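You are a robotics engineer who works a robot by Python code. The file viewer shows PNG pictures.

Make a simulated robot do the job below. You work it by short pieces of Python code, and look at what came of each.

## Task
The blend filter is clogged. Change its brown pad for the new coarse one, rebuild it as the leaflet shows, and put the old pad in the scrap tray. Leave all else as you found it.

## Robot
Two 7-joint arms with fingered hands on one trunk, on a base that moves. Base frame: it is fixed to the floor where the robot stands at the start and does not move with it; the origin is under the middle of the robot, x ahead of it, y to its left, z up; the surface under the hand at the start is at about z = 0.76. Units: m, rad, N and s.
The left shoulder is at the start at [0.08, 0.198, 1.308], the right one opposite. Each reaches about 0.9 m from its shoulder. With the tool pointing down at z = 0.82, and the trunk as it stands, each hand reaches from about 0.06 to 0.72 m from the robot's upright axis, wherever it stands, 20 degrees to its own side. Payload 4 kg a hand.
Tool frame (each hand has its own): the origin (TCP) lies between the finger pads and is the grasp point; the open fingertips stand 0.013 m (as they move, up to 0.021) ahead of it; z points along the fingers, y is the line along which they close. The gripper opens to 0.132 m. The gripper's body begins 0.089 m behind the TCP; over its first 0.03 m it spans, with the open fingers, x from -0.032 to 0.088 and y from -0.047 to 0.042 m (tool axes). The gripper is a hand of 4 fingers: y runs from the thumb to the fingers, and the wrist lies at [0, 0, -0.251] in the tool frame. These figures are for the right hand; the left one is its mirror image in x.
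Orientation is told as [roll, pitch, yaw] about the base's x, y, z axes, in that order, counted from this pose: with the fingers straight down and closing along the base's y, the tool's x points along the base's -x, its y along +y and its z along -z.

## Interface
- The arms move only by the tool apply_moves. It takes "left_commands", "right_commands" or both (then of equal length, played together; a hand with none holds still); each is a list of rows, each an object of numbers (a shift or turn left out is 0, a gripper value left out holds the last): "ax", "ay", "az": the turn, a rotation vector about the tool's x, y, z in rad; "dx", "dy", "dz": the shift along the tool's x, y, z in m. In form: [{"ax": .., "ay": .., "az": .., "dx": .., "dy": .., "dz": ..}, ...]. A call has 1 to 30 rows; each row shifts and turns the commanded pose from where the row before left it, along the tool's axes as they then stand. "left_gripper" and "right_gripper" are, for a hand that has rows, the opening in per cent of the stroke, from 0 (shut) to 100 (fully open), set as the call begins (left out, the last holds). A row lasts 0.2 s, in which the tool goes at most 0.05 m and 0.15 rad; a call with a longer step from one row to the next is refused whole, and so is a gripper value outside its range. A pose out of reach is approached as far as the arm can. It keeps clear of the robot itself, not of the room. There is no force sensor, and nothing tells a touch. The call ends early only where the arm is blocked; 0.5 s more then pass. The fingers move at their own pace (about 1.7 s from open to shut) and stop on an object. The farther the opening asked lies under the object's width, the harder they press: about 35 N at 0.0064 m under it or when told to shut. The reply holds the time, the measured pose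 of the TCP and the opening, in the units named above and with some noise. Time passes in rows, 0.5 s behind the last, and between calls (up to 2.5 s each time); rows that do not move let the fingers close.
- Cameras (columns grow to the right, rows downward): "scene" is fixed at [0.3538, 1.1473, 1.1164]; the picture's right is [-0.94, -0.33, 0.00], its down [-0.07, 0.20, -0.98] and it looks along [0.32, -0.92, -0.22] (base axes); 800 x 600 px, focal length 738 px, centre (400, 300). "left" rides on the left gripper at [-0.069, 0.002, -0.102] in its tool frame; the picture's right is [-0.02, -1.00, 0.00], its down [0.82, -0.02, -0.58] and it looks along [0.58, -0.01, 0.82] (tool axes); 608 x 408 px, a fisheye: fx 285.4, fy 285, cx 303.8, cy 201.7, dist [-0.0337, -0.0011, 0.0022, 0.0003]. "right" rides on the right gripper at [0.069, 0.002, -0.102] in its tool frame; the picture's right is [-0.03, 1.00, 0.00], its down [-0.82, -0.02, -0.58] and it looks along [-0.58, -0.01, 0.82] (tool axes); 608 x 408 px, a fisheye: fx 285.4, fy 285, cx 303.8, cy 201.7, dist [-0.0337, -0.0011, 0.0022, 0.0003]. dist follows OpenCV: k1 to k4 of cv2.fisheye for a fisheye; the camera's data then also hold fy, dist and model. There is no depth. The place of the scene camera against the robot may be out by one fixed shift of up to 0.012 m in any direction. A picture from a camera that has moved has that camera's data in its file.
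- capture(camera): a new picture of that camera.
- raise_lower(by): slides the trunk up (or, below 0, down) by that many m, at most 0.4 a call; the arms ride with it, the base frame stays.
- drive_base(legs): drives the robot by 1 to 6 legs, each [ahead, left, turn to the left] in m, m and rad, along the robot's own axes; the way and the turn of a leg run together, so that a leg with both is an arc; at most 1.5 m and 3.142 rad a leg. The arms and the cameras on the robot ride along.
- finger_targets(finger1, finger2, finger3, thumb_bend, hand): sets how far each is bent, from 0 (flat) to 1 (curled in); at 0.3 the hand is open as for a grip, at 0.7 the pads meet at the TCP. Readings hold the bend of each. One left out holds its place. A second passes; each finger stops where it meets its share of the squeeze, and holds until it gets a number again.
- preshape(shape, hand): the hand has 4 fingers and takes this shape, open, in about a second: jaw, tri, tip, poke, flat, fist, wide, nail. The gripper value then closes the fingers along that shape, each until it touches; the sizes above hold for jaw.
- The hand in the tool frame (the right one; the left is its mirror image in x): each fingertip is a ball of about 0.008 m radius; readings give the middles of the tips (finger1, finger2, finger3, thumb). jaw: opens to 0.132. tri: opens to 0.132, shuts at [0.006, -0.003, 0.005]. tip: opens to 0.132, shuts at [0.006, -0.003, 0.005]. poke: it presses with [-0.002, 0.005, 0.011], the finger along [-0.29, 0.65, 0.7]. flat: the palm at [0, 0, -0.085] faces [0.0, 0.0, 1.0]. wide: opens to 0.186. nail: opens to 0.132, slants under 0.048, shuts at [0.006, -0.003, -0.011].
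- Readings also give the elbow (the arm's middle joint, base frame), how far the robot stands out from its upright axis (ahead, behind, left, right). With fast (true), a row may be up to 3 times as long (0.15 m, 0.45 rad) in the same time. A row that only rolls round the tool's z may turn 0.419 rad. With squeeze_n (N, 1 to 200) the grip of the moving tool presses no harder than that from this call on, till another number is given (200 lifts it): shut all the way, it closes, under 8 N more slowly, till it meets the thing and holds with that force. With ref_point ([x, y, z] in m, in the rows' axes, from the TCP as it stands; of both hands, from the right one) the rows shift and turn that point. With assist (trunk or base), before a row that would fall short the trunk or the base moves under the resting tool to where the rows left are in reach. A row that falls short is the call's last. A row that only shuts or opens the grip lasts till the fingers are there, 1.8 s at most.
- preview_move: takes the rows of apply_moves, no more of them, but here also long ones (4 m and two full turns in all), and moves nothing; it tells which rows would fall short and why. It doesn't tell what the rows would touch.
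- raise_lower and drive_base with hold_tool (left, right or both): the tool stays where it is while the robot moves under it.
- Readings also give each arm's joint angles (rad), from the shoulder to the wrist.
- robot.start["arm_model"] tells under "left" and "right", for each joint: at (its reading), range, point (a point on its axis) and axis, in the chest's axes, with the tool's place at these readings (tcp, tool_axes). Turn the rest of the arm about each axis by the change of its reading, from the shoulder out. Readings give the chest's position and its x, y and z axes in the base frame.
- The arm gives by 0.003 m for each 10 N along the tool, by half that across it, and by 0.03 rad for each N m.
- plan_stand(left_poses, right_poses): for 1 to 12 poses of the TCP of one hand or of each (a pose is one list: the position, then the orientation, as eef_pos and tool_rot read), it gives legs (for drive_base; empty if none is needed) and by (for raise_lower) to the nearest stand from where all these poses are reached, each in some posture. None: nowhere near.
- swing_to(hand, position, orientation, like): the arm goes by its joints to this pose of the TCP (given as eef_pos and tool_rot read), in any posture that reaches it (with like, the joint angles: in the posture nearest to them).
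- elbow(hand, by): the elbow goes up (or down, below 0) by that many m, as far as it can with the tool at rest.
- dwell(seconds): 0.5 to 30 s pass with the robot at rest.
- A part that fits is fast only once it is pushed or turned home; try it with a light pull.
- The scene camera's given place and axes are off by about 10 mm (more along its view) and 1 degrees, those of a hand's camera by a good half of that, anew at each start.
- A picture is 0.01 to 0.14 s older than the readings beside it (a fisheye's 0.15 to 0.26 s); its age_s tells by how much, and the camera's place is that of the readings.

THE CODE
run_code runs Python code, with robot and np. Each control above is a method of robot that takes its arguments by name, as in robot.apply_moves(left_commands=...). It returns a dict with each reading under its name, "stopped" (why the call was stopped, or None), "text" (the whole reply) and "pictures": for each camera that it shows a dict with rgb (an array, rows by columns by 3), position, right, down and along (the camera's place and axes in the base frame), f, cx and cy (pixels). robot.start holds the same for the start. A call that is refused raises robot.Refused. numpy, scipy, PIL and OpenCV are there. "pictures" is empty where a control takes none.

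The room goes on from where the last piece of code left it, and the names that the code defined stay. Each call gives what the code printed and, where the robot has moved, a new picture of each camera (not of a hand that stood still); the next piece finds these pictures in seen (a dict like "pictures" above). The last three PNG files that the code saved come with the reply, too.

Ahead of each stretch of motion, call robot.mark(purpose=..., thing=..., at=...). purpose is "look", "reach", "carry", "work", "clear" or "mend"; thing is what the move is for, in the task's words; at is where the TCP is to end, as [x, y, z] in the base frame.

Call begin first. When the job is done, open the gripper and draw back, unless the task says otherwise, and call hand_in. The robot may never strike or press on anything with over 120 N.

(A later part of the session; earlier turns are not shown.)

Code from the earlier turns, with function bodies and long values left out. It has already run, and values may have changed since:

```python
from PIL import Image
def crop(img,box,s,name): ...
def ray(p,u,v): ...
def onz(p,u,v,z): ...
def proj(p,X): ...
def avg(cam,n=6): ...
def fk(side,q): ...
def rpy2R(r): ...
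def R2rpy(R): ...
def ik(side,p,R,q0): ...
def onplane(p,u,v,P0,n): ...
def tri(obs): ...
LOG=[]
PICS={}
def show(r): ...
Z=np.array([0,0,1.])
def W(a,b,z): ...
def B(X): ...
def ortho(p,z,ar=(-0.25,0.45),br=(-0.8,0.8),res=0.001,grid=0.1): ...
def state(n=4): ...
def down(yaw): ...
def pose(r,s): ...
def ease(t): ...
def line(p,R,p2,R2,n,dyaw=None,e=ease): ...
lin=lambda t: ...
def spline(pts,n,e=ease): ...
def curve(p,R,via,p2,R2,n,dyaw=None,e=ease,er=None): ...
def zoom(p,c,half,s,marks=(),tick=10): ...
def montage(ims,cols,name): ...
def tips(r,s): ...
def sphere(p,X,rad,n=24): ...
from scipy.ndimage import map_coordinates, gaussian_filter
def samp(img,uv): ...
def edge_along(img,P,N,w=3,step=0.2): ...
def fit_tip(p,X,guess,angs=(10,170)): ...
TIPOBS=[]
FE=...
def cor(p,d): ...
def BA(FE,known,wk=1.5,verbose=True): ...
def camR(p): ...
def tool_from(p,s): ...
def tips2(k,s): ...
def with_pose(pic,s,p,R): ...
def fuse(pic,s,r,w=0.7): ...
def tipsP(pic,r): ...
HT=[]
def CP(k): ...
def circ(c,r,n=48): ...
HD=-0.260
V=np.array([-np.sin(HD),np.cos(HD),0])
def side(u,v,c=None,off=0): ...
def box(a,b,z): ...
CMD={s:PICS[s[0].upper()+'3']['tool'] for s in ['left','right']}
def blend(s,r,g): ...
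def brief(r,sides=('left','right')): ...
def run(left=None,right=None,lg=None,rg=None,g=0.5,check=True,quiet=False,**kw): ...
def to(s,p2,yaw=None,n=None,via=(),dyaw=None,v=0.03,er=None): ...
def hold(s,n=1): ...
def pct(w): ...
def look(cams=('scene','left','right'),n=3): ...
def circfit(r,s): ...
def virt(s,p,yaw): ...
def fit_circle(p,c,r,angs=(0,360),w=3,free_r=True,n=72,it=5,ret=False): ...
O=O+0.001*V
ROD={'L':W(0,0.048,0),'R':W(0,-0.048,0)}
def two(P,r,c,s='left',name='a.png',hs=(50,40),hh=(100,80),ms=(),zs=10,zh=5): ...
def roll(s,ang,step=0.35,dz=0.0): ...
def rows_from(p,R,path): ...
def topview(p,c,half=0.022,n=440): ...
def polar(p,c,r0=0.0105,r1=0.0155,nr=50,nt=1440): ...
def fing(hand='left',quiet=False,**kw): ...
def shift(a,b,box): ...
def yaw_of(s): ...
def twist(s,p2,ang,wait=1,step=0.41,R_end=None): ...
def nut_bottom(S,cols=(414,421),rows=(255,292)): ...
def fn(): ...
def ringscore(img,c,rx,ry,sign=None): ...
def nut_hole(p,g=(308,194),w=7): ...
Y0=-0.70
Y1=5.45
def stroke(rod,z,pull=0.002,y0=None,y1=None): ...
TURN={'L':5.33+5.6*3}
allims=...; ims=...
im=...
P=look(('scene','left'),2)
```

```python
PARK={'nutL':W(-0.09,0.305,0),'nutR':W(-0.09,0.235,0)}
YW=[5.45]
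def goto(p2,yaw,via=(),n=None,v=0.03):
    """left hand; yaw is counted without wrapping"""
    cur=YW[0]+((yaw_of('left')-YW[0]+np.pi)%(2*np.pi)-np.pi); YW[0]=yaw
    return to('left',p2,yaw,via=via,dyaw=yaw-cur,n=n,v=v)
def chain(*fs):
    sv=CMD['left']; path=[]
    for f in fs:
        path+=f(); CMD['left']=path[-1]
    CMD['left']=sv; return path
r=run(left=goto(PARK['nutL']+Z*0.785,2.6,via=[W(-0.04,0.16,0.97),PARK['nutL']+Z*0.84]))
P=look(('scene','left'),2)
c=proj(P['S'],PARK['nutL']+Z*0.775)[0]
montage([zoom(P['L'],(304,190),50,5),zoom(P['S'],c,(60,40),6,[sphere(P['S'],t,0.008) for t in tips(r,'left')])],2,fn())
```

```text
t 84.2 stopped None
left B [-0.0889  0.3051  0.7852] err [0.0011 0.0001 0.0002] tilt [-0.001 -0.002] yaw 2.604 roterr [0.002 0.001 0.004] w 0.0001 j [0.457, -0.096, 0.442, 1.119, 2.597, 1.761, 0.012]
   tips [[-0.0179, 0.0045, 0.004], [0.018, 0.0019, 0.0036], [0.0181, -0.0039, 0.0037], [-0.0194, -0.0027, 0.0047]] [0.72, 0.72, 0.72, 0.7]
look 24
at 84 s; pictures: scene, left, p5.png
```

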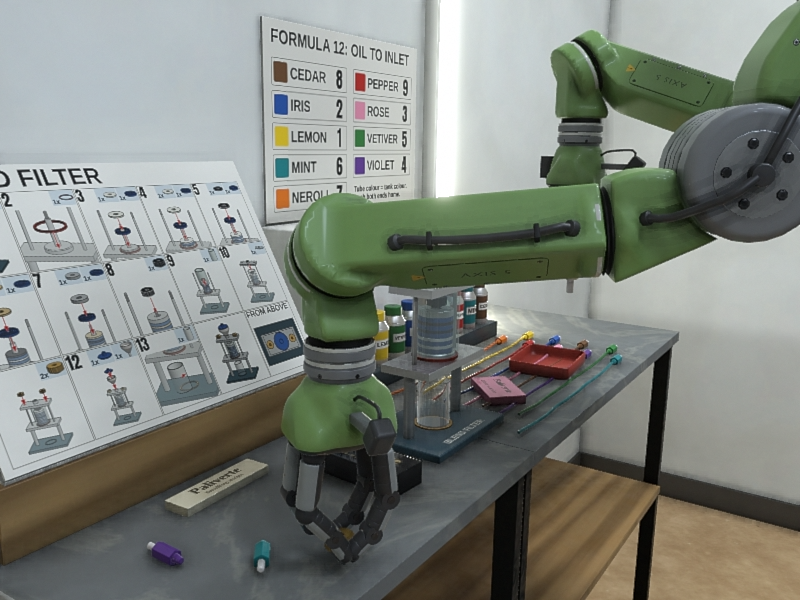

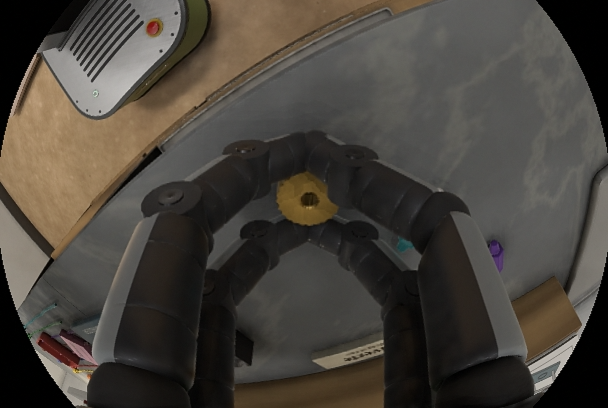

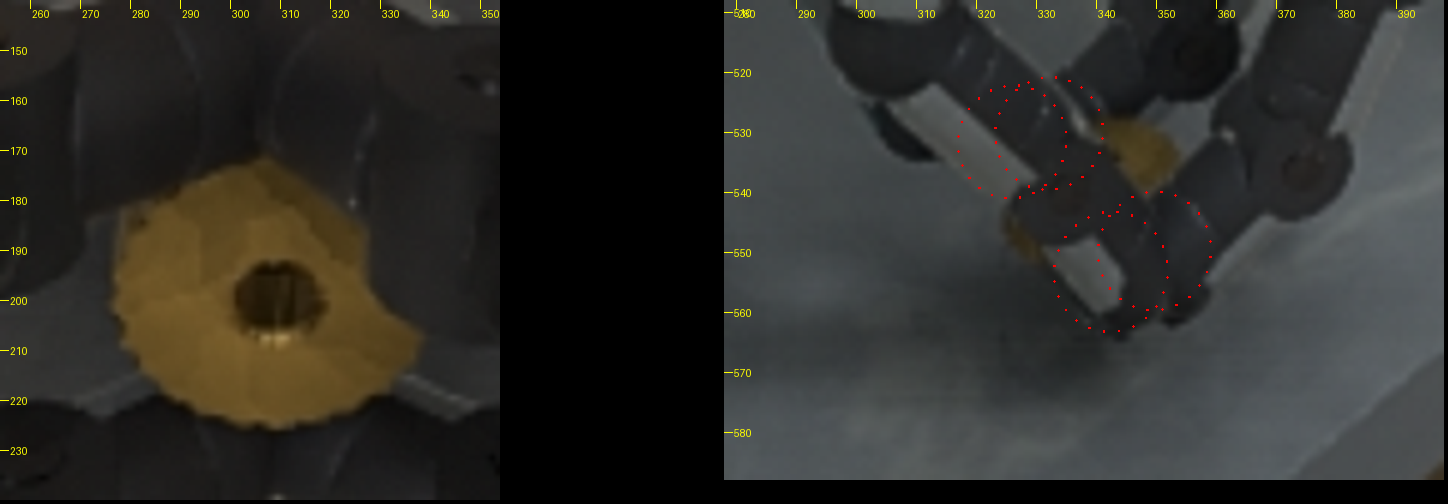

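```python
r=run(left=goto(PARK['nutL']+Z*0.7728,2.6,n=3),g=0)
robot.mark(purpose='clear',thing='left brass nut',at=(PARK['nutL']+Z*0.773).tolist())
r=run(left=hold('left'),lg=pct(0.021),g=0)
Pa=look(('scene','left'),2)
robot.mark(purpose='reach',thing='right brass nut',at=(ROD['R']+Z*0.972).tolist())
q=PARK['nutL']
path=chain(lambda:goto(q+Z*0.80,2.6,n=2),lambda:goto(ROD['R']+Z*1.0,-0.65,via=[W(-0.08,0.26,0.90),W(-0.03,0.10,1.01)],n=24))
r=run(left=path)
P=look(('scene','left'),2)
c=proj(P['S'],q+Z*0.765)[0]
montage([zoom(Pa['L'],(304,190),50,4),zoom(P['S'],c,(30,25),8),zoom(P['L'],(304,150),50,4)],3,fn())
c2,r2,e=fit_circle(P['L'],ROD['R']+Z*0.9692,0.013,(90,270),w=4); print(B(c2).round(4),r2,e)
```

```text
t 85.3 stopped None
left B [-0.0885  0.305   0.7731] err [0.0015 0.     0.0003] tilt [-0.003 -0.002] yaw 2.604 roterr [ 0.004 -0.001  0.004] w 0.0001 j [0.457, -0.075, 0.412, 1.091, 2.616, 1.714, 0.035]
   tips [[-0.0179, 0.0045, 0.004], [0.018, 0.0019, 0.0036], [0.0181, -0.0039, 0.0037], [-0.0192, -0.0027, 0.0044]] [0.72, 0.72, 0.72, 0.7]
t 86.7 stopped None
left B [-0.0899  0.3029  0.7716] err [ 0.0001 -0.0021 -0.0012] tilt [0.006 0.004] yaw 2.597 roterr [-0.007  0.002 -0.003] w 0.0172 j [0.461, -0.072, 0.407, 1.087, 2.627, 1.707, 0.023]
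   tips [[-0.0185, 0.0031, -0.0006], [0.0186, 0.0045, -0.0009], [0.0178, -0.0044, -0.0002], [-0.0184, -0.0071, -0.0002]] [0.74, 0.73, 0.73, 0.66]
look 25
t 93.2 stopped None
left B [-0.0009 -0.0489  1.0005] err [-0.0009 -0.0009  0.0005] tilt [ 0.005 -0.001] yaw -0.647 roterr [ 0.002 -0.005  0.003] w 0.0202 j [-0.428, -0.086, 1.196, 0.723, 2.292, 2.307, -2.656]
   tips [[-0.018, 0.0189, 0.005], [0.0181, 0.0193, 0.0049], [0.0181, -0.0174, 0.0055], [-0.0201, -0.0181, 0.0047]] [0.64, 0.63, 0.64, 0.64]
look 26
[ 0.0001 -0.0479  0.9692] 0.013365204528151075 0.26619353186644734
at 93 s; pictures: scene, left, p6.png
```

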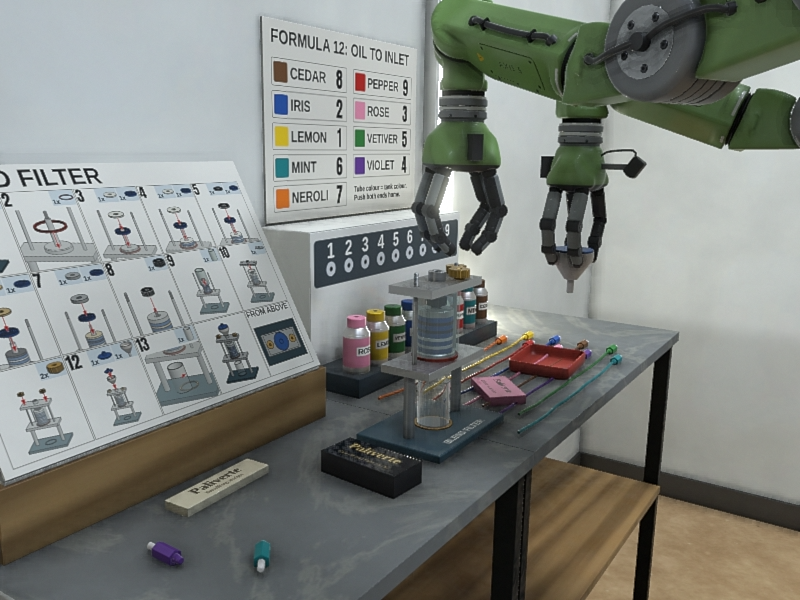

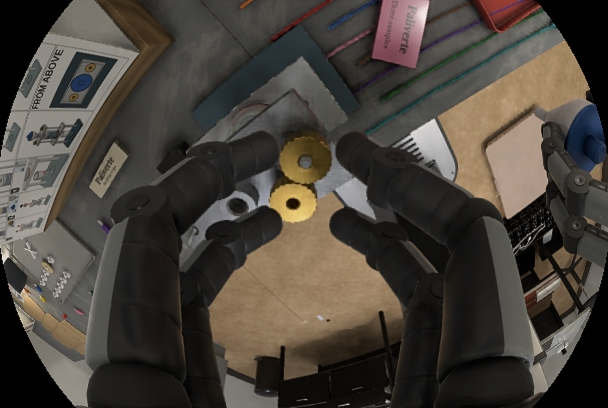

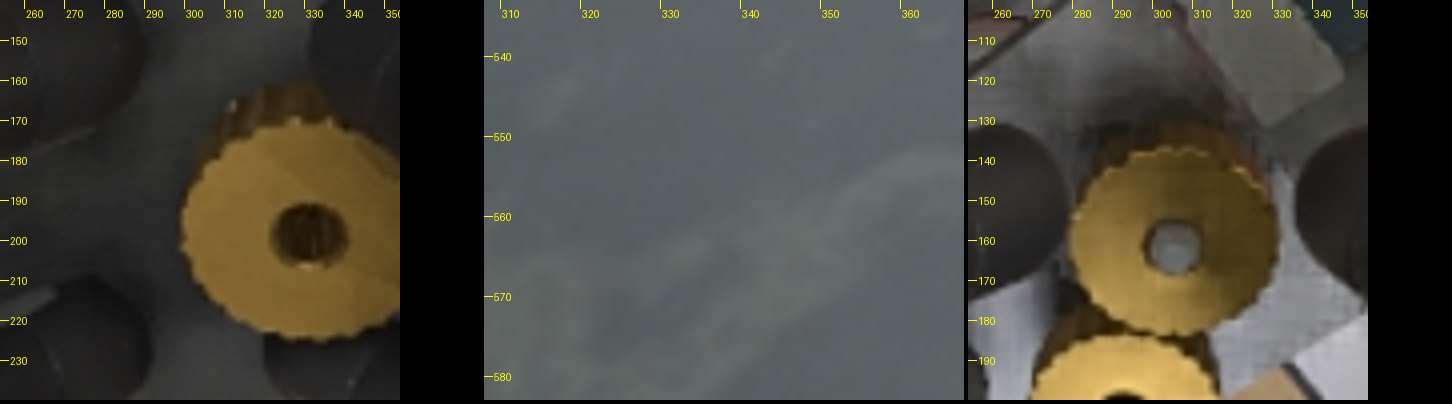

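```python
P=look(n=4)
g=onz(P['L'],293,203,0.969); print(B(g))
c2,r2,e=fit_circle(P['L'],g,0.013,(0,360),w=4); print(B(c2).round(4),r2,e)
print(B(tri([(P['L'],293,203),(P['S'],459.5,268)])[0]))
ms=[circ(c2,0.013),box(0.03,0.062,0.957)]
montage([zoom(P['L'],(294,190),50,7,[proj(P['L'],m) for m in ms]),zoom(P['S'],(455,268),(35,35),10,[proj(P['S'],m) for m in ms]),zoom(P['R'],(530,280),(45,45),7,[proj(P['R'],m) for m in ms])],3,fn())
```

```text
look 27
[-0.01665553 -0.0269429   0.969     ]
[-0.0171 -0.0265  0.969 ] 0.01299249926608189 0.3017654625068592
[-0.0159999  -0.02794339  0.97085268]
at 93 s; pictures: none, as the robot has not moved
```

View /workdir/runs/start0/p7.png

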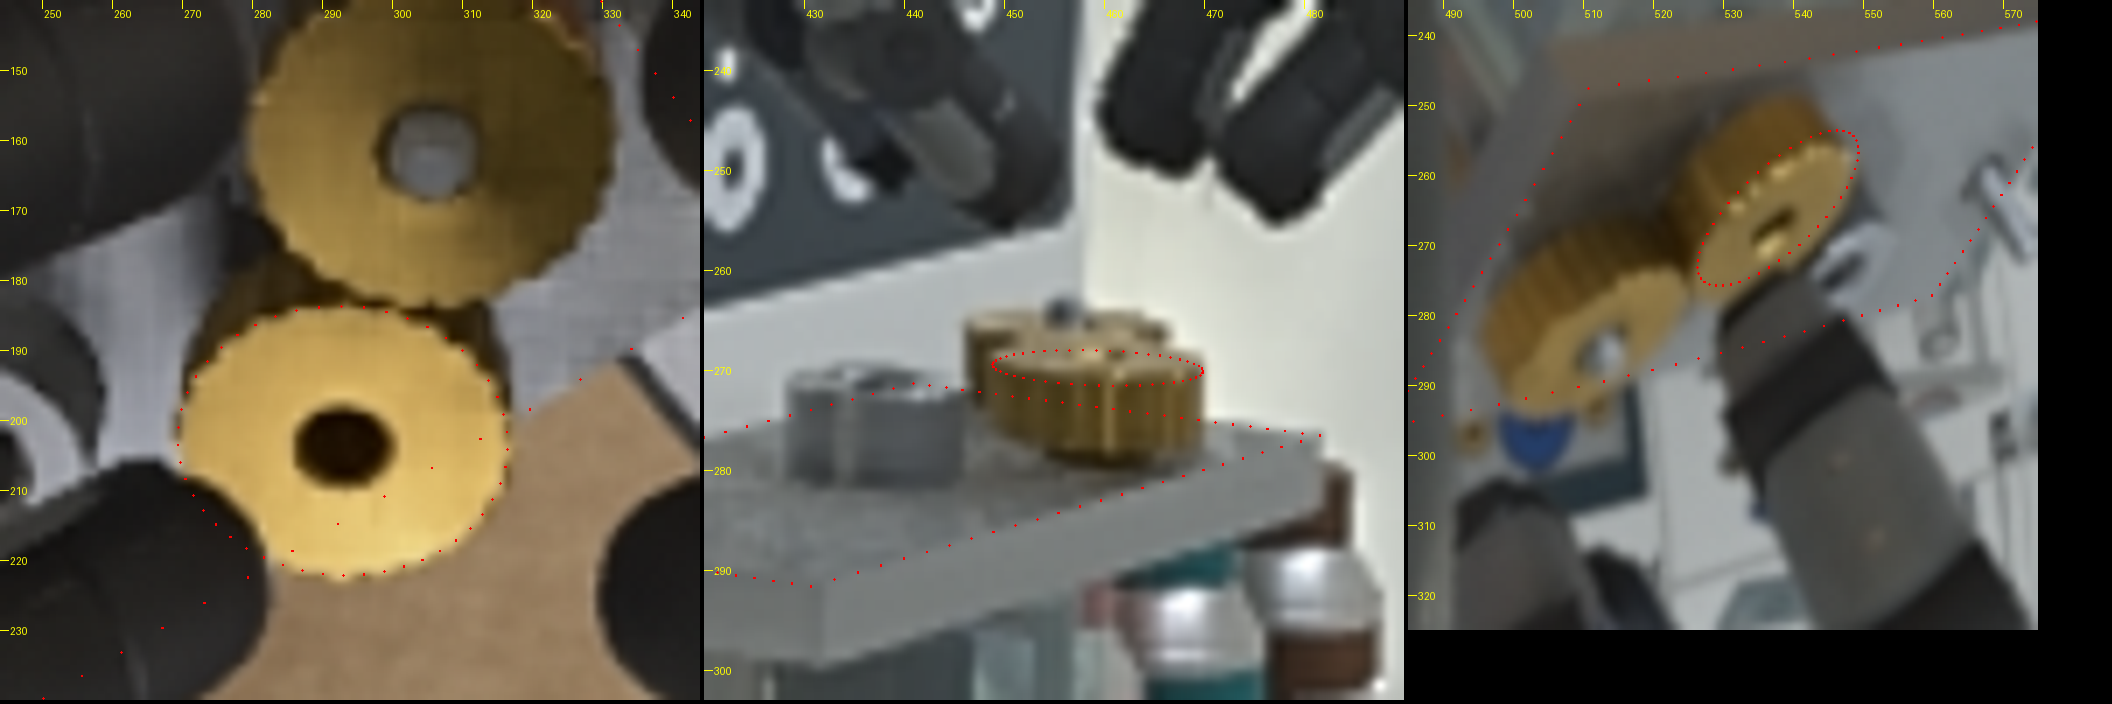

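```python
NUT=W(-0.0168,-0.027,0)
def pinch_tcp(c,yaw): return np.array(c)+0.018*down(HD+yaw)[:,0]
robot.mark(purpose='mend',thing='left brass nut (lying on the top plate)',at=pinch_tcp(NUT+Z*0.9735,1.78).tolist())
fing(finger1=0.59,thumb_bend=0.59,finger2=0.33,finger3=0.33)
r=run(left=goto(pinch_tcp(NUT+Z*0.992,1.78),1.78),squeeze_n=12)
P=look(('scene','left'),2)
c2,r2,e=fit_circle(P['L'],NUT+Z*0.970,0.013,(0,360),w=4); p,R=P['L']['tool']; print(B(c2).round(4),r2,e,'in tool',(R.T@(c2-p)).round(4))
montage([zoom(P['L'],(304,140),(90,70),4,[proj(P['L'],circ(c2,0.013))],tick=20)],1,fn())
```

```text
t 94.5 stopped None
left B [-0.0009 -0.0489  1.0004] err [-0.0005 -0.0005  0.0002] tilt [ 0.005 -0.001] yaw -0.647 roterr [ 0.001 -0.002  0.002] w 0.0376 j [-0.428, -0.086, 1.196, 0.723, 2.29, 2.307, -2.656]
   tips [[-0.0187, 0.0263, 0.0059], [0.0172, 0.068, 0.0055], [0.0182, -0.0676, 0.0058], [-0.0189, -0.0262, 0.005]] [0.59, 0.34, 0.34, 0.59]
t 98.6 stopped None
left B [-0.0139 -0.0452  0.9919] err [-0.0009 -0.0006 -0.0001] tilt [-0.002 -0.001] yaw 1.778 roterr [ 0.001 -0.002 -0.002] w 0.0376 j [-0.429, 0.002, 0.81, 1.148, 2.107, 2.562, -0.417]
   tips [[-0.0187, 0.0263, 0.0059], [0.0176, 0.0692, 0.0065], [0.0183, -0.0705, 0.006], [-0.0189, -0.0262, 0.005]] [0.59, 0.33, 0.33, 0.59]
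look 28
[-0.0164 -0.029   0.97  ] 0.01321715141395604 0.40800750490901855 in tool [-0.0154 -0.0009  0.022 ]
at 99 s; pictures: scene, left, p8.png
```

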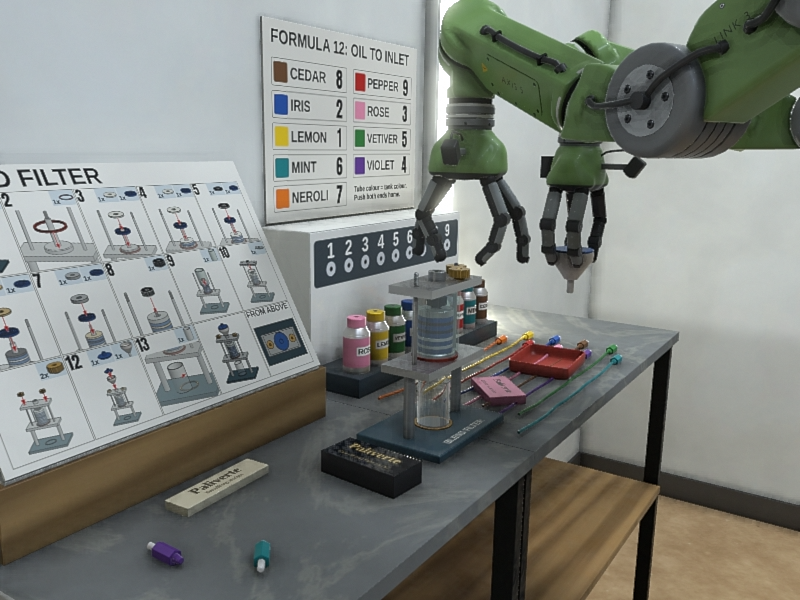

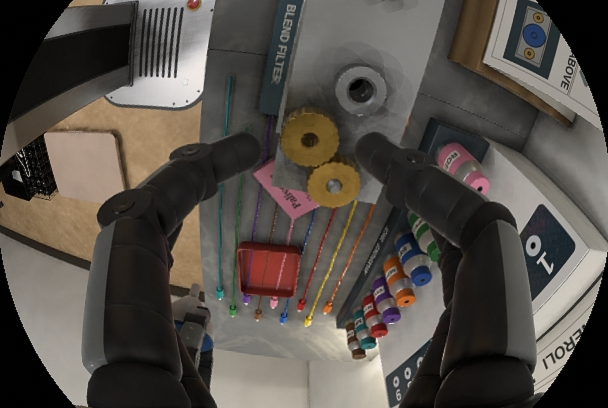

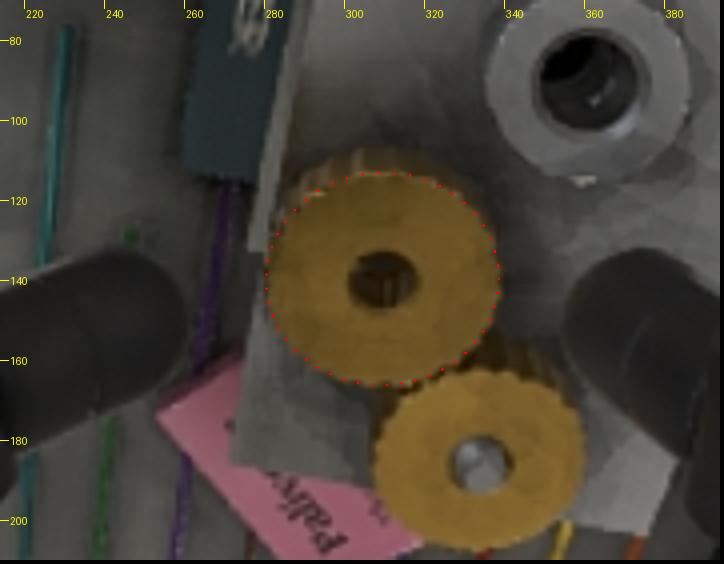

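```python
for nm,c,rr_ in [('sock',W(0,0,0.969),0.0064),('nutR',W(0,-0.048,0.9692),0.0133)]:
    FE[nm]={}
    for k in ['L7','L8','L9','L10','L12','L13','L15','L17','L19','L20','L21','L22','L23','L27','L28','R4','R6']:
        p=CP(k); uv=proj(p,c)[0]
        if not(40<uv[0]<570 and 28<uv[1]<380): continue
        if nm=='sock' and k in('L9','R4','R6','L27'): continue
        if nm=='nutR' and k in('L9',): continue
        c2,r2,e=fit_circle(p,c,rr_,(0,360),w=4)
        ok=abs(r2-rr_)<0.0005 and e<0.45
        print(nm,k,B(c2).round(4),round(r2,4),round(e,2),ok)
        if ok: FE[nm][k]=tuple(proj(p,c2)[0])
FE['sock']['S7']=(436.8,270.6); FE['nutR']['S7']=(456.1,265.8)
X=BA(FE,TIPOBS+HT)
for n in ['sock','nutR','rod_r','knob','base_nl','plat_nl','tealtip']: print(n,B(X[n]).round(4))
for k in ['L27','L28']:
    p=CP(k); c2,r2,e=fit_circle(p,NUT+Z*0.9695,0.013,(0,360),w=4); print(k,B(c2).round(4),round(r2,4))
```

```text
sock L7 [0.0004 0.0001 0.969 ] 0.0064 0.18 True
sock L8 [-0.0006 -0.0003  0.969 ] 0.0065 0.12 True
sock L10 [ 0.0009 -0.0004  0.969 ] 0.0059 0.38 False
sock L12 [-0.0005 -0.0009  0.969 ] 0.0059 0.34 True
sock L13 [-0.0001 -0.0008  0.969 ] 0.0079 0.78 False
sock L15 [ 0.0005 -0.0002  0.969 ] 0.008 0.71 False
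sock L17 [-0.0003 -0.0004  0.969 ] 0.0082 0.87 False
sock L19 [-0.0016 -0.0008  0.969 ] 0.0066 0.08 True
sock L20 [0.0015 0.0001 0.969 ] 0.0066 0.1 True
sock L21 [-0.0011 -0.0006  0.969 ] 0.0066 0.09 True
sock L22 [ 0.0007 -0.0003  0.969 ] 0.0066 0.08 True
sock L23 [-0.0005  0.0004  0.969 ] 0.0066 0.11 True
sock L28 [-0.0001 -0.0014  0.969 ] 0.0053 0.11 False
nutR L7 [-0.     -0.0484  0.9692] 0.013 0.22 True
nutR L8 [-0.001  -0.0495  0.9692] 0.0131 0.27 True
nutR L13 [ 0.0004 -0.0454  0.9692] 0.012 0.64 False
nutR L15 [-0.0033 -0.0479  0.9692] 0.0143 0.92 False
nutR L17 [-0.0007 -0.0449  0.9692] 0.013 0.69 False
nutR L19 [-0.0015 -0.0497  0.9692] 0.0131 0.32 True
nutR L20 [ 0.0033 -0.0485  0.9692] 0.013 0.31 True
nutR L21 [-0.0026 -0.049   0.9692] 0.013 0.28 True
nutR L22 [ 0.002  -0.049   0.9692] 0.0131 0.31 True
nutR L23 [-0.0004 -0.0483  0.9692] 0.013 0.32 True
nutR L27 [-0.0001 -0.0479  0.9692] 0.0132 0.33 True
nutR L28 [ 0.0009 -0.0503  0.9692] 0.0131 0.26 True
nutR R4 [ 0.0008 -0.0502  0.9692] 0.0131 0.23 True
nutR R6 [ 0.0022 -0.0501  0.9692] 0.0133 0.26 True
{'L0t': 1.04, 'L1': 1.09, 'L12': 1.61, 'L19': 2.09, 'L2': 1.06, 'L20': 4.55, 'L21': 2.73, 'L22': 2.74, 'L23': 1.02, 'L27': 0.06, 'L28': 0.23, 'L3': 0.27, 'L3t': 0.6, 'L7': 1.07, 'L8': 0.41, 'R0': 0.39, 'R0t': 1.04, 'R1': 0.92, 'R2': 0.12, 'R3': 0.53, 'R3t': 0.42, 'R4': 1.08, 'R6': 1.19, 'S0': 0.29, 'S0t': 0.48, 'S1t': 0.54, 'S2t': 0.55, 'S3t': 0.45, 'S7': 0.58}
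S [-0.0004 -0.0077  0.0102  0.0067  0.0132 -0.0157] [0.001  0.0012 0.0018 0.0015 0.0013 0.0015]
R [ 0.0047 -0.0005 -0.0015 -0.001  -0.0021 -0.0124] [0.0005 0.0006 0.0006 0.0026 0.0022 0.0016]
L [-0.0002 -0.001   0.0066  0.0001 -0.0062  0.0141] [0.0005 0.0005 0.0005 0.0025 0.0029 0.0022]
sock [-0.0001 -0.0009  0.9691]
nutR [ 0.0007 -0.0489  0.9707]
rod_r [-0.0004 -0.0494  0.9713]
knob [-0.0001 -0.0007  1.0261]
base_nl [-0.0598  0.0818  0.7708]
plat_nl [-0.0331  0.0681  0.861 ]
tealtip [-0.0465  0.3561  0.7687]
L27 [-0.0168 -0.0272  0.9695] 0.013
L28 [-0.0161 -0.0287  0.9695] 0.0133
at 99 s; pictures: none, as the robot has not moved
```

```python
O=O-0.0006*V; ROD={'L':W(0,0.048,0),'R':W(0,-0.048,0)}
NUT=W(-0.0162,-0.0275,0)
r=run(left=goto(pinch_tcp(NUT+Z*0.9735,1.78),1.78,n=4),quiet=True)
r=fing(finger1=0.72,thumb_bend=0.72)
r=run(left=goto(CMD['left'][0]+Z*0.025,1.78,n=4))
P=look(('scene','left'),2)
montage([zoom(P['L'],(304,160),(70,50),4,tick=20),zoom(P['S'],(460,255),(45,35),6)],2,fn())
```

```text
t 101.2 stopped None
left B [-0.0119 -0.0435  0.9741] err [0.0009 0.0007 0.0017] tilt [-0.008  0.003] yaw 1.775 roterr [-0.001 -0.007 -0.003] w 0.0222 j [-0.428, 0.021, 0.735, 1.175, 2.168, 2.48, -0.358]
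   tips [[-0.0179, 0.0204, 0.007], [0.0176, 0.0692, 0.0065], [0.0183, -0.0705, 0.006], [-0.0184, -0.0173, 0.0085]] [0.62, 0.33, 0.33, 0.68]
t 102.5 stopped None
left B [-0.0135 -0.044   0.9962] err [-0.0007  0.0002 -0.0012] tilt [ 0.    -0.003] yaw 1.787 roterr [ 0.003 -0.     0.007] w 0.0222 j [-0.429, 0.007, 0.826, 1.136, 2.089, 2.585, -0.429]
   tips [[-0.0175, 0.0184, 0.0073], [0.0176, 0.0692, 0.0065], [0.0183, -0.0705, 0.006], [-0.0177, -0.0179, 0.0077]] [0.63, 0.33, 0.33, 0.68]
look 29
at 102 s; pictures: scene, left, p9.png
```

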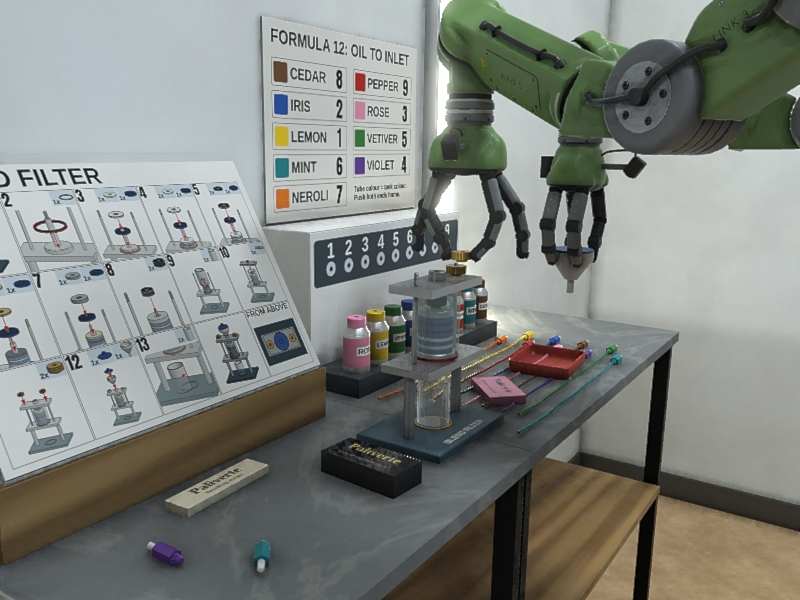

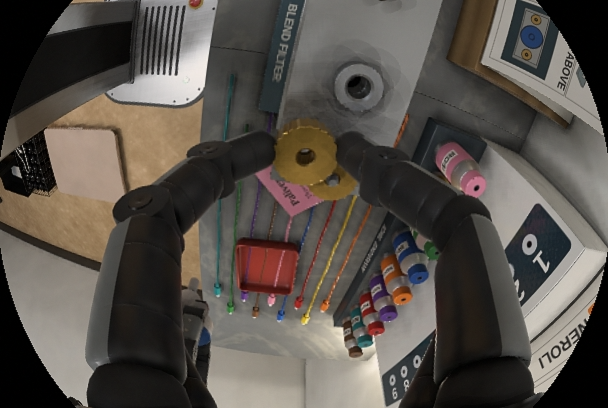

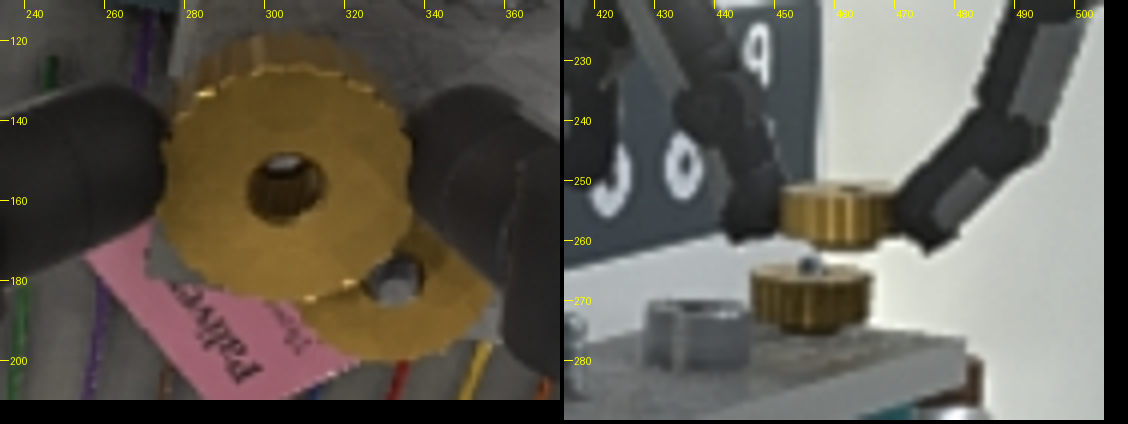

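```python
robot.mark(purpose='carry',thing='left brass nut',at=pinch_tcp(PARK['nutL']+Z*0.7775,0.6).tolist())
q=pinch_tcp(PARK['nutL'],0.6)
r=run(left=goto(q+Z*0.79,0.6,via=[W(-0.03,0.08,1.01),W(-0.08,0.24,0.93),q+Z*0.84],v=0.032),quiet=True)
r=run(left=goto(q+Z*0.7778,0.6,n=3),g=0.3)
robot.mark(purpose='clear',thing='left brass nut',at=(q+Z*0.80).tolist())
r=fing(finger1=0.57,thumb_bend=0.57)
P=look(('scene','left'),2)
c=proj(P['S'],PARK['nutL']+Z*0.765)[0]
montage([zoom(P['L'],(304,160),(70,50),4,tick=20),zoom(P['S'],c,(55,40),5)],2,fn())
```

```text
t 107.8 stopped None
left B [-0.1046  0.295   0.7772] err [ 0.0003 -0.0004 -0.0006] tilt [-0.006  0.004] yaw 0.601 roterr [-0.007  0.002  0.001] w 0.0091 j [0.454, -0.246, 0.672, 0.99, 2.63, 1.702, -1.965]
   tips [[-0.0178, 0.0106, 0.0056], [0.0176, 0.0692, 0.0065], [0.0183, -0.0705, 0.006], [-0.0177, -0.0123, 0.0068]] [0.68, 0.33, 0.33, 0.69]
t 109.1 stopped None
left B [-0.1047  0.295   0.7773] err [ 0.0001 -0.0003 -0.0003] tilt [-0.006  0.004] yaw 0.601 roterr [-0.005  0.001  0.001] w 0.0429 j [0.454, -0.246, 0.672, 0.99, 2.628, 1.702, -1.963]
   tips [[-0.0186, 0.0272, 0.0052], [0.0176, 0.0692, 0.0065], [0.0183, -0.0705, 0.006], [-0.0184, -0.0305, 0.0053]] [0.58, 0.33, 0.33, 0.56]
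look 30
at 109 s; pictures: scene, left, p10.png
```

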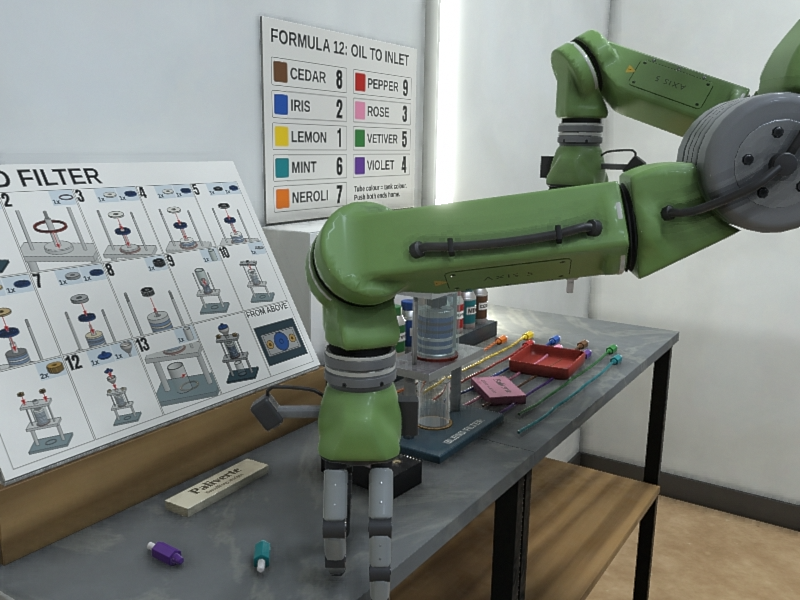

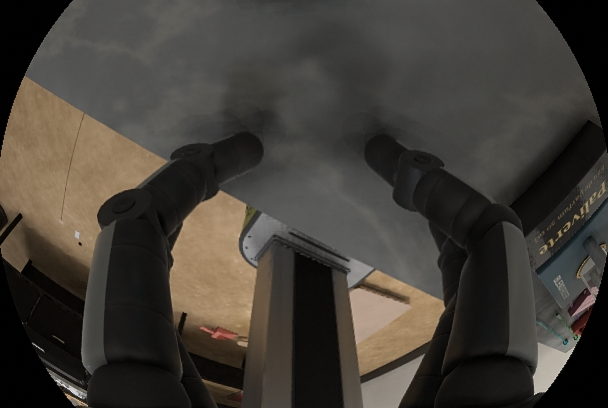

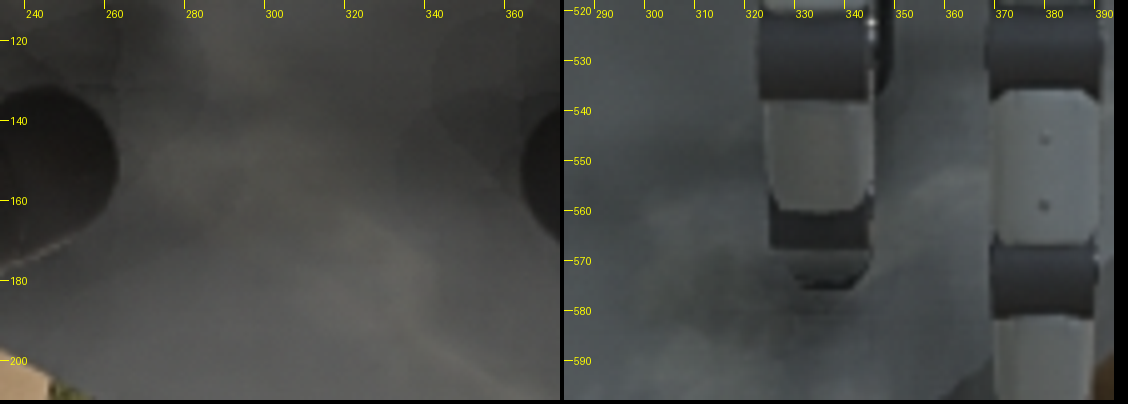

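```python
P=look(n=4)
a=Image.fromarray(np.clip(P['R']['rgb'].astype(float)*1.5,0,255).astype(np.uint8)).crop((340,0,608,340)).resize((1072,1360),Image.BICUBIC)
a.save(fn())
b=Image.fromarray(np.clip(P['L']['rgb'].astype(float)*1.6,0,255).astype(np.uint8)).resize((1520,1020),Image.BICUBIC); b.save(fn())
print(LOG[-3]['left_fingertips'],LOG[-3]['left_grip_width'])
```

```text
look 31
[[-0.0178, 0.0106, 0.0056], [0.0176, 0.0692, 0.0065], [0.0183, -0.0705, 0.006], [-0.0177, -0.0123, 0.0068]] 0.0091
at 109 s; pictures: p11.png, p12.png
```

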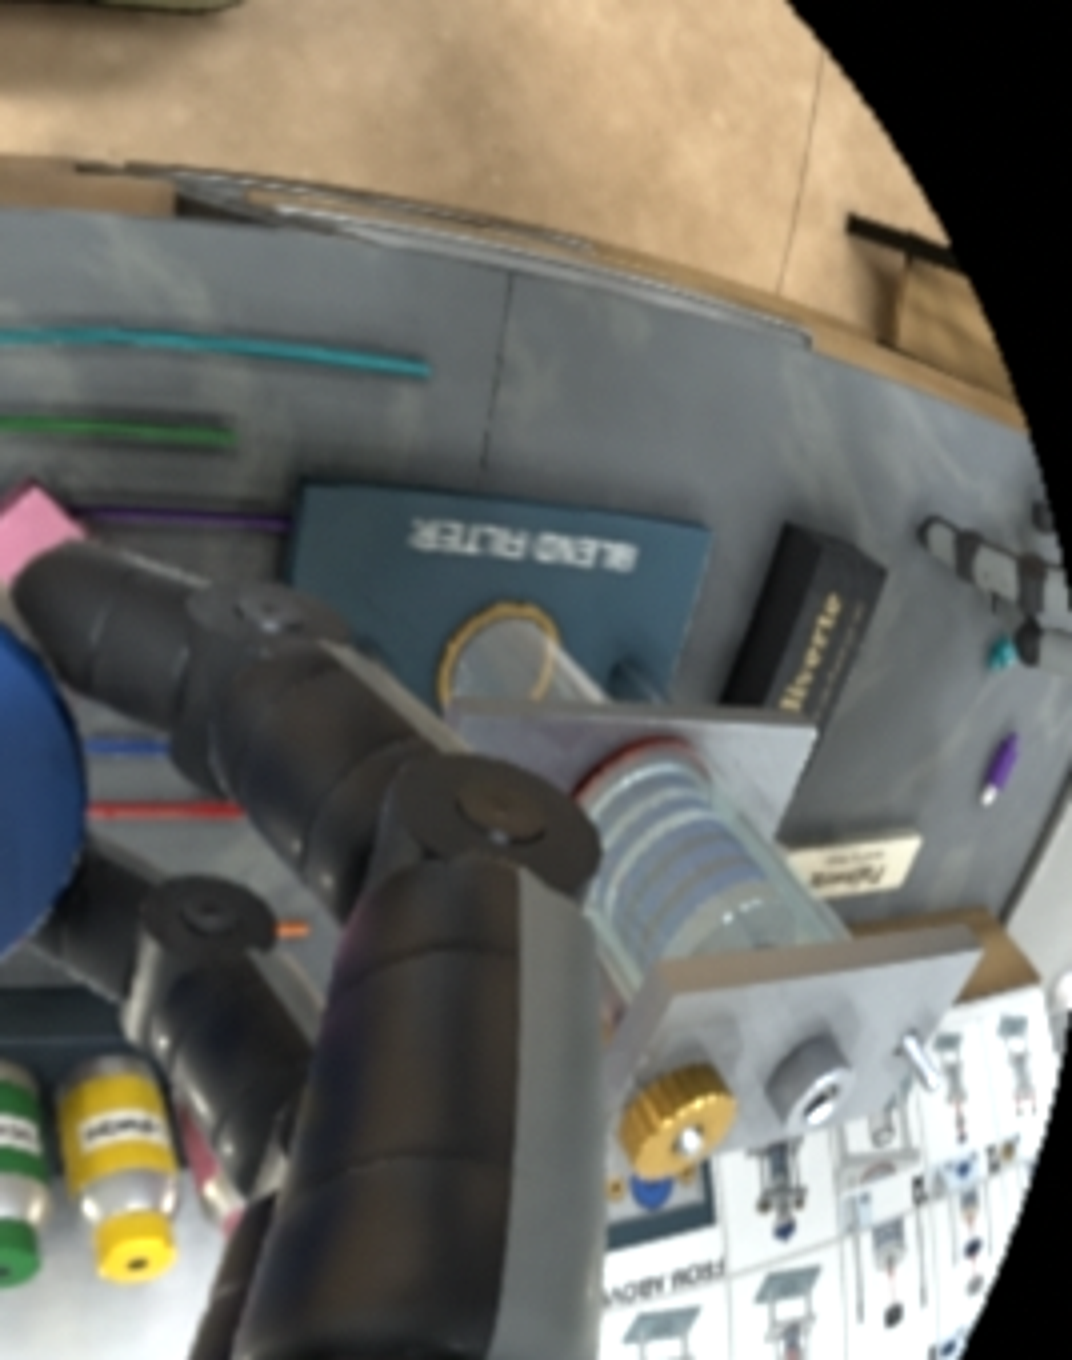

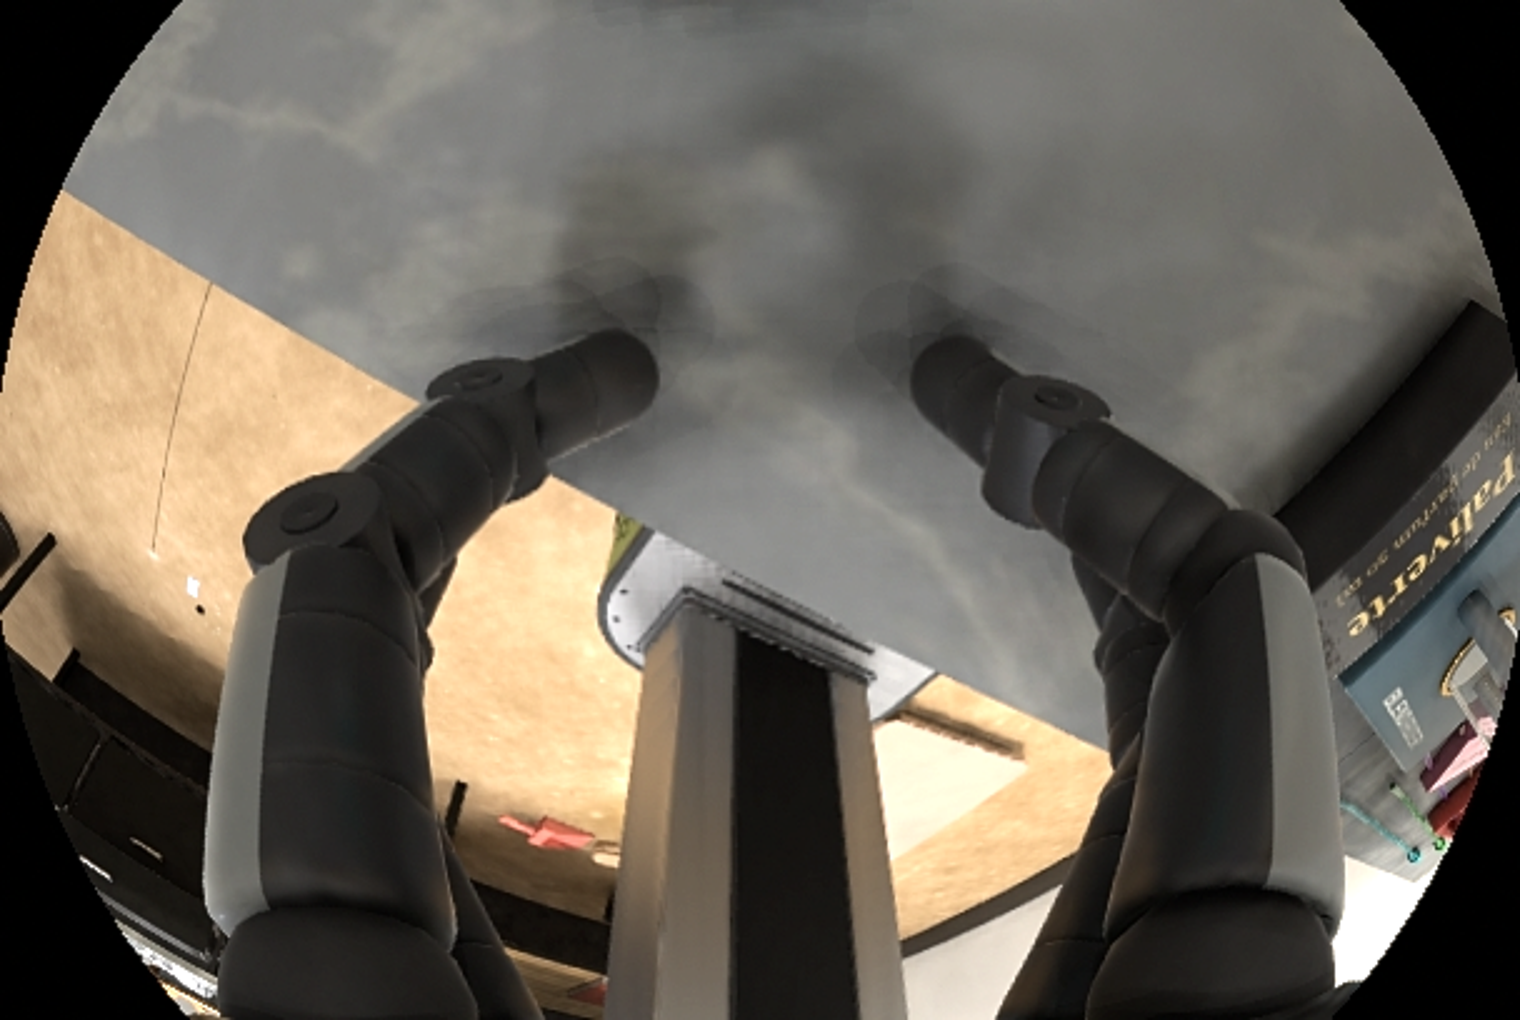

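```python
robot.mark(purpose='look',thing='lost brass nut',at=W(-0.07,0.17,0.97).tolist())
r=run(left=goto(W(-0.07,0.17,0.97),0.0,via=[CMD['left'][0]+Z*0.05]))
P=look(n=4)
def bright(p,g=1.5): return np.clip(p['rgb'].astype(float)*g,0,255).astype(np.uint8)
Image.fromarray(P['L']['rgb']).resize((1520,1020),Image.BICUBIC).save(fn())
```

```text
t 111.6 stopped None
left B [-0.0681  0.1707  0.9686] err [ 0.0019  0.0007 -0.0014] tilt [0.004 0.002] yaw -0.008 roterr [ 0.004  0.001 -0.008] w 0.0473 j [0.086, -0.525, 1.253, 1.159, 2.215, 2.419, -2.609]
   tips [[-0.0181, 0.0311, 0.0049], [0.0176, 0.0692, 0.0065], [0.0183, -0.0705, 0.006], [-0.0184, -0.0305, 0.0053]] [0.56, 0.33, 0.33, 0.56]
look 32
at 112 s; pictures: scene, left, p13.png
```

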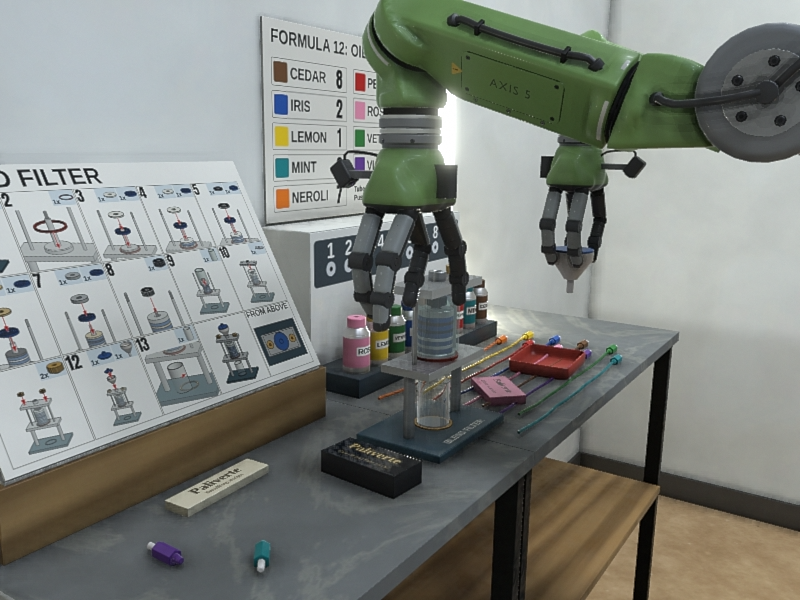

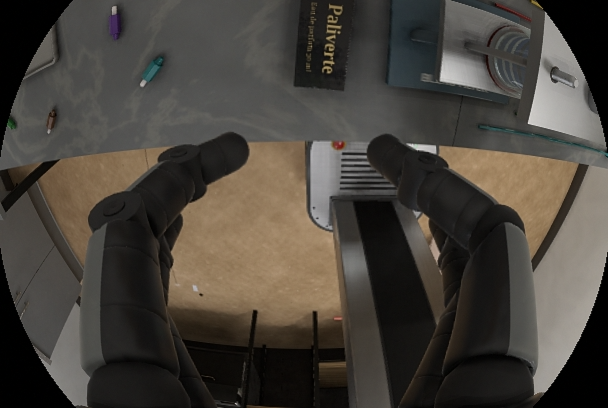

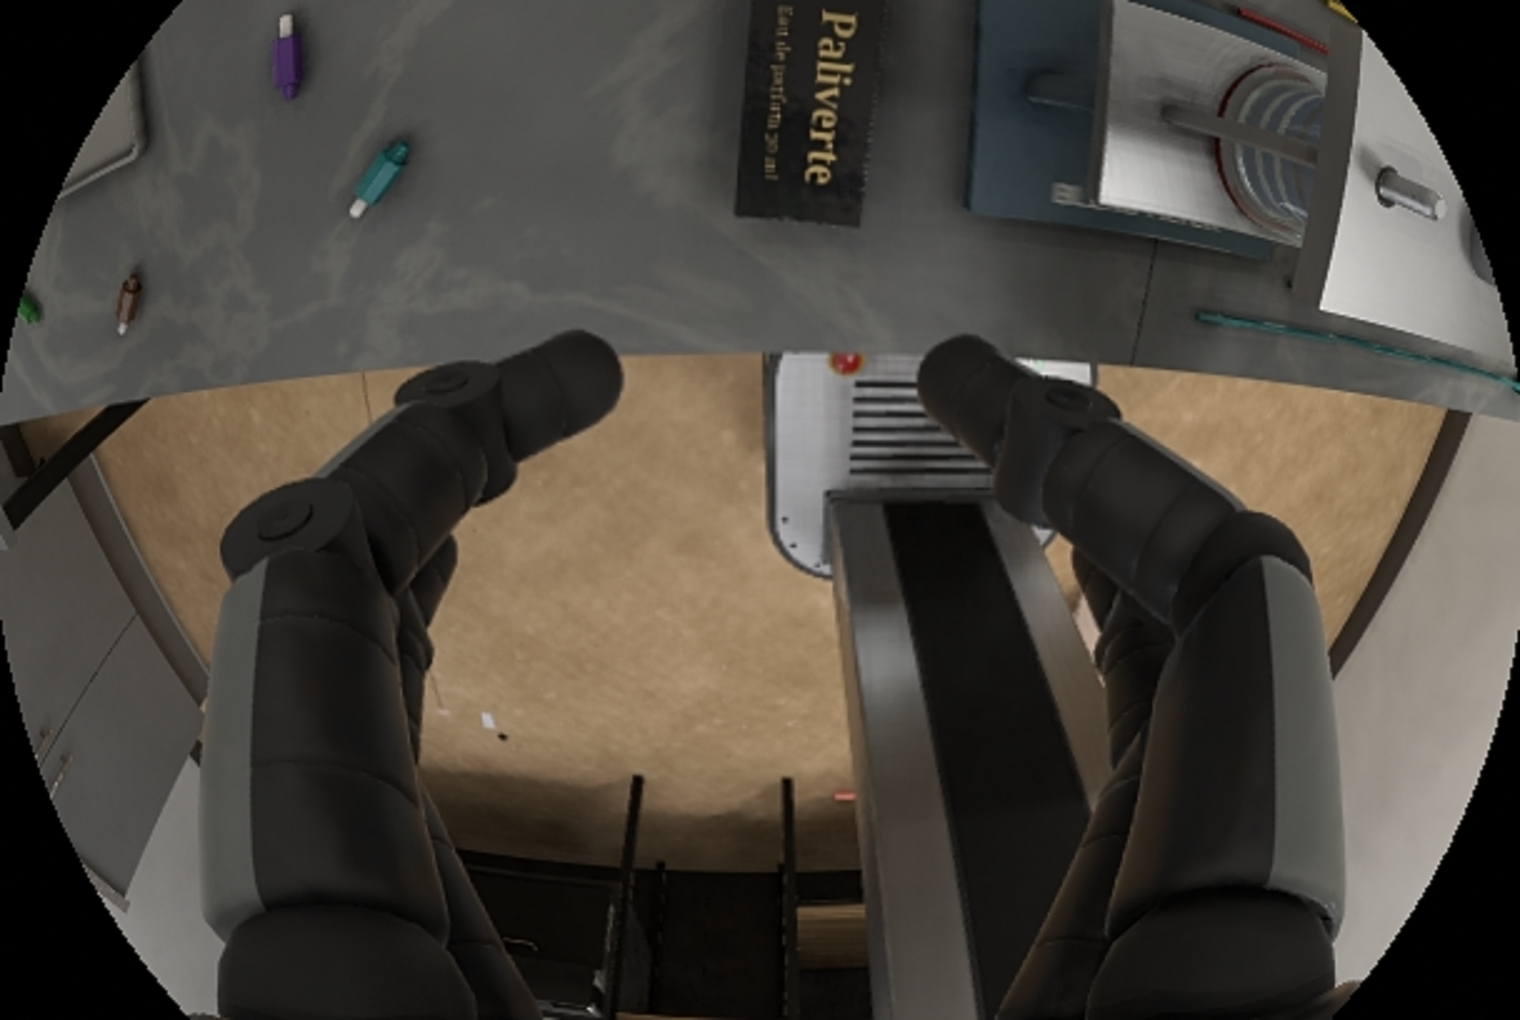

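```python
def diff(a,b,g=5):
    A=a.astype(float); Bm=b.astype(float); k=np.median(A.reshape(-1,3),0)/np.median(Bm.reshape(-1,3),0)
    return np.clip(128+g*(gaussian_filter(Bm*k-A,(0.7,0.7,0))),0,255).astype(np.uint8)
Image.fromarray(diff(PICS['S27']['rgb'],P['S']['rgb'],4)[280:]).resize((1600,640),Image.BICUBIC).save(fn())
Image.fromarray(np.vstack([P['R']['rgb'][:300],diff(PICS['R27']['rgb'],P['R']['rgb'],3)[:300]])).resize((1216,1200),Image.BICUBIC).save(fn())
```

```text
at 112 s; pictures: p14.png, p15.png
```

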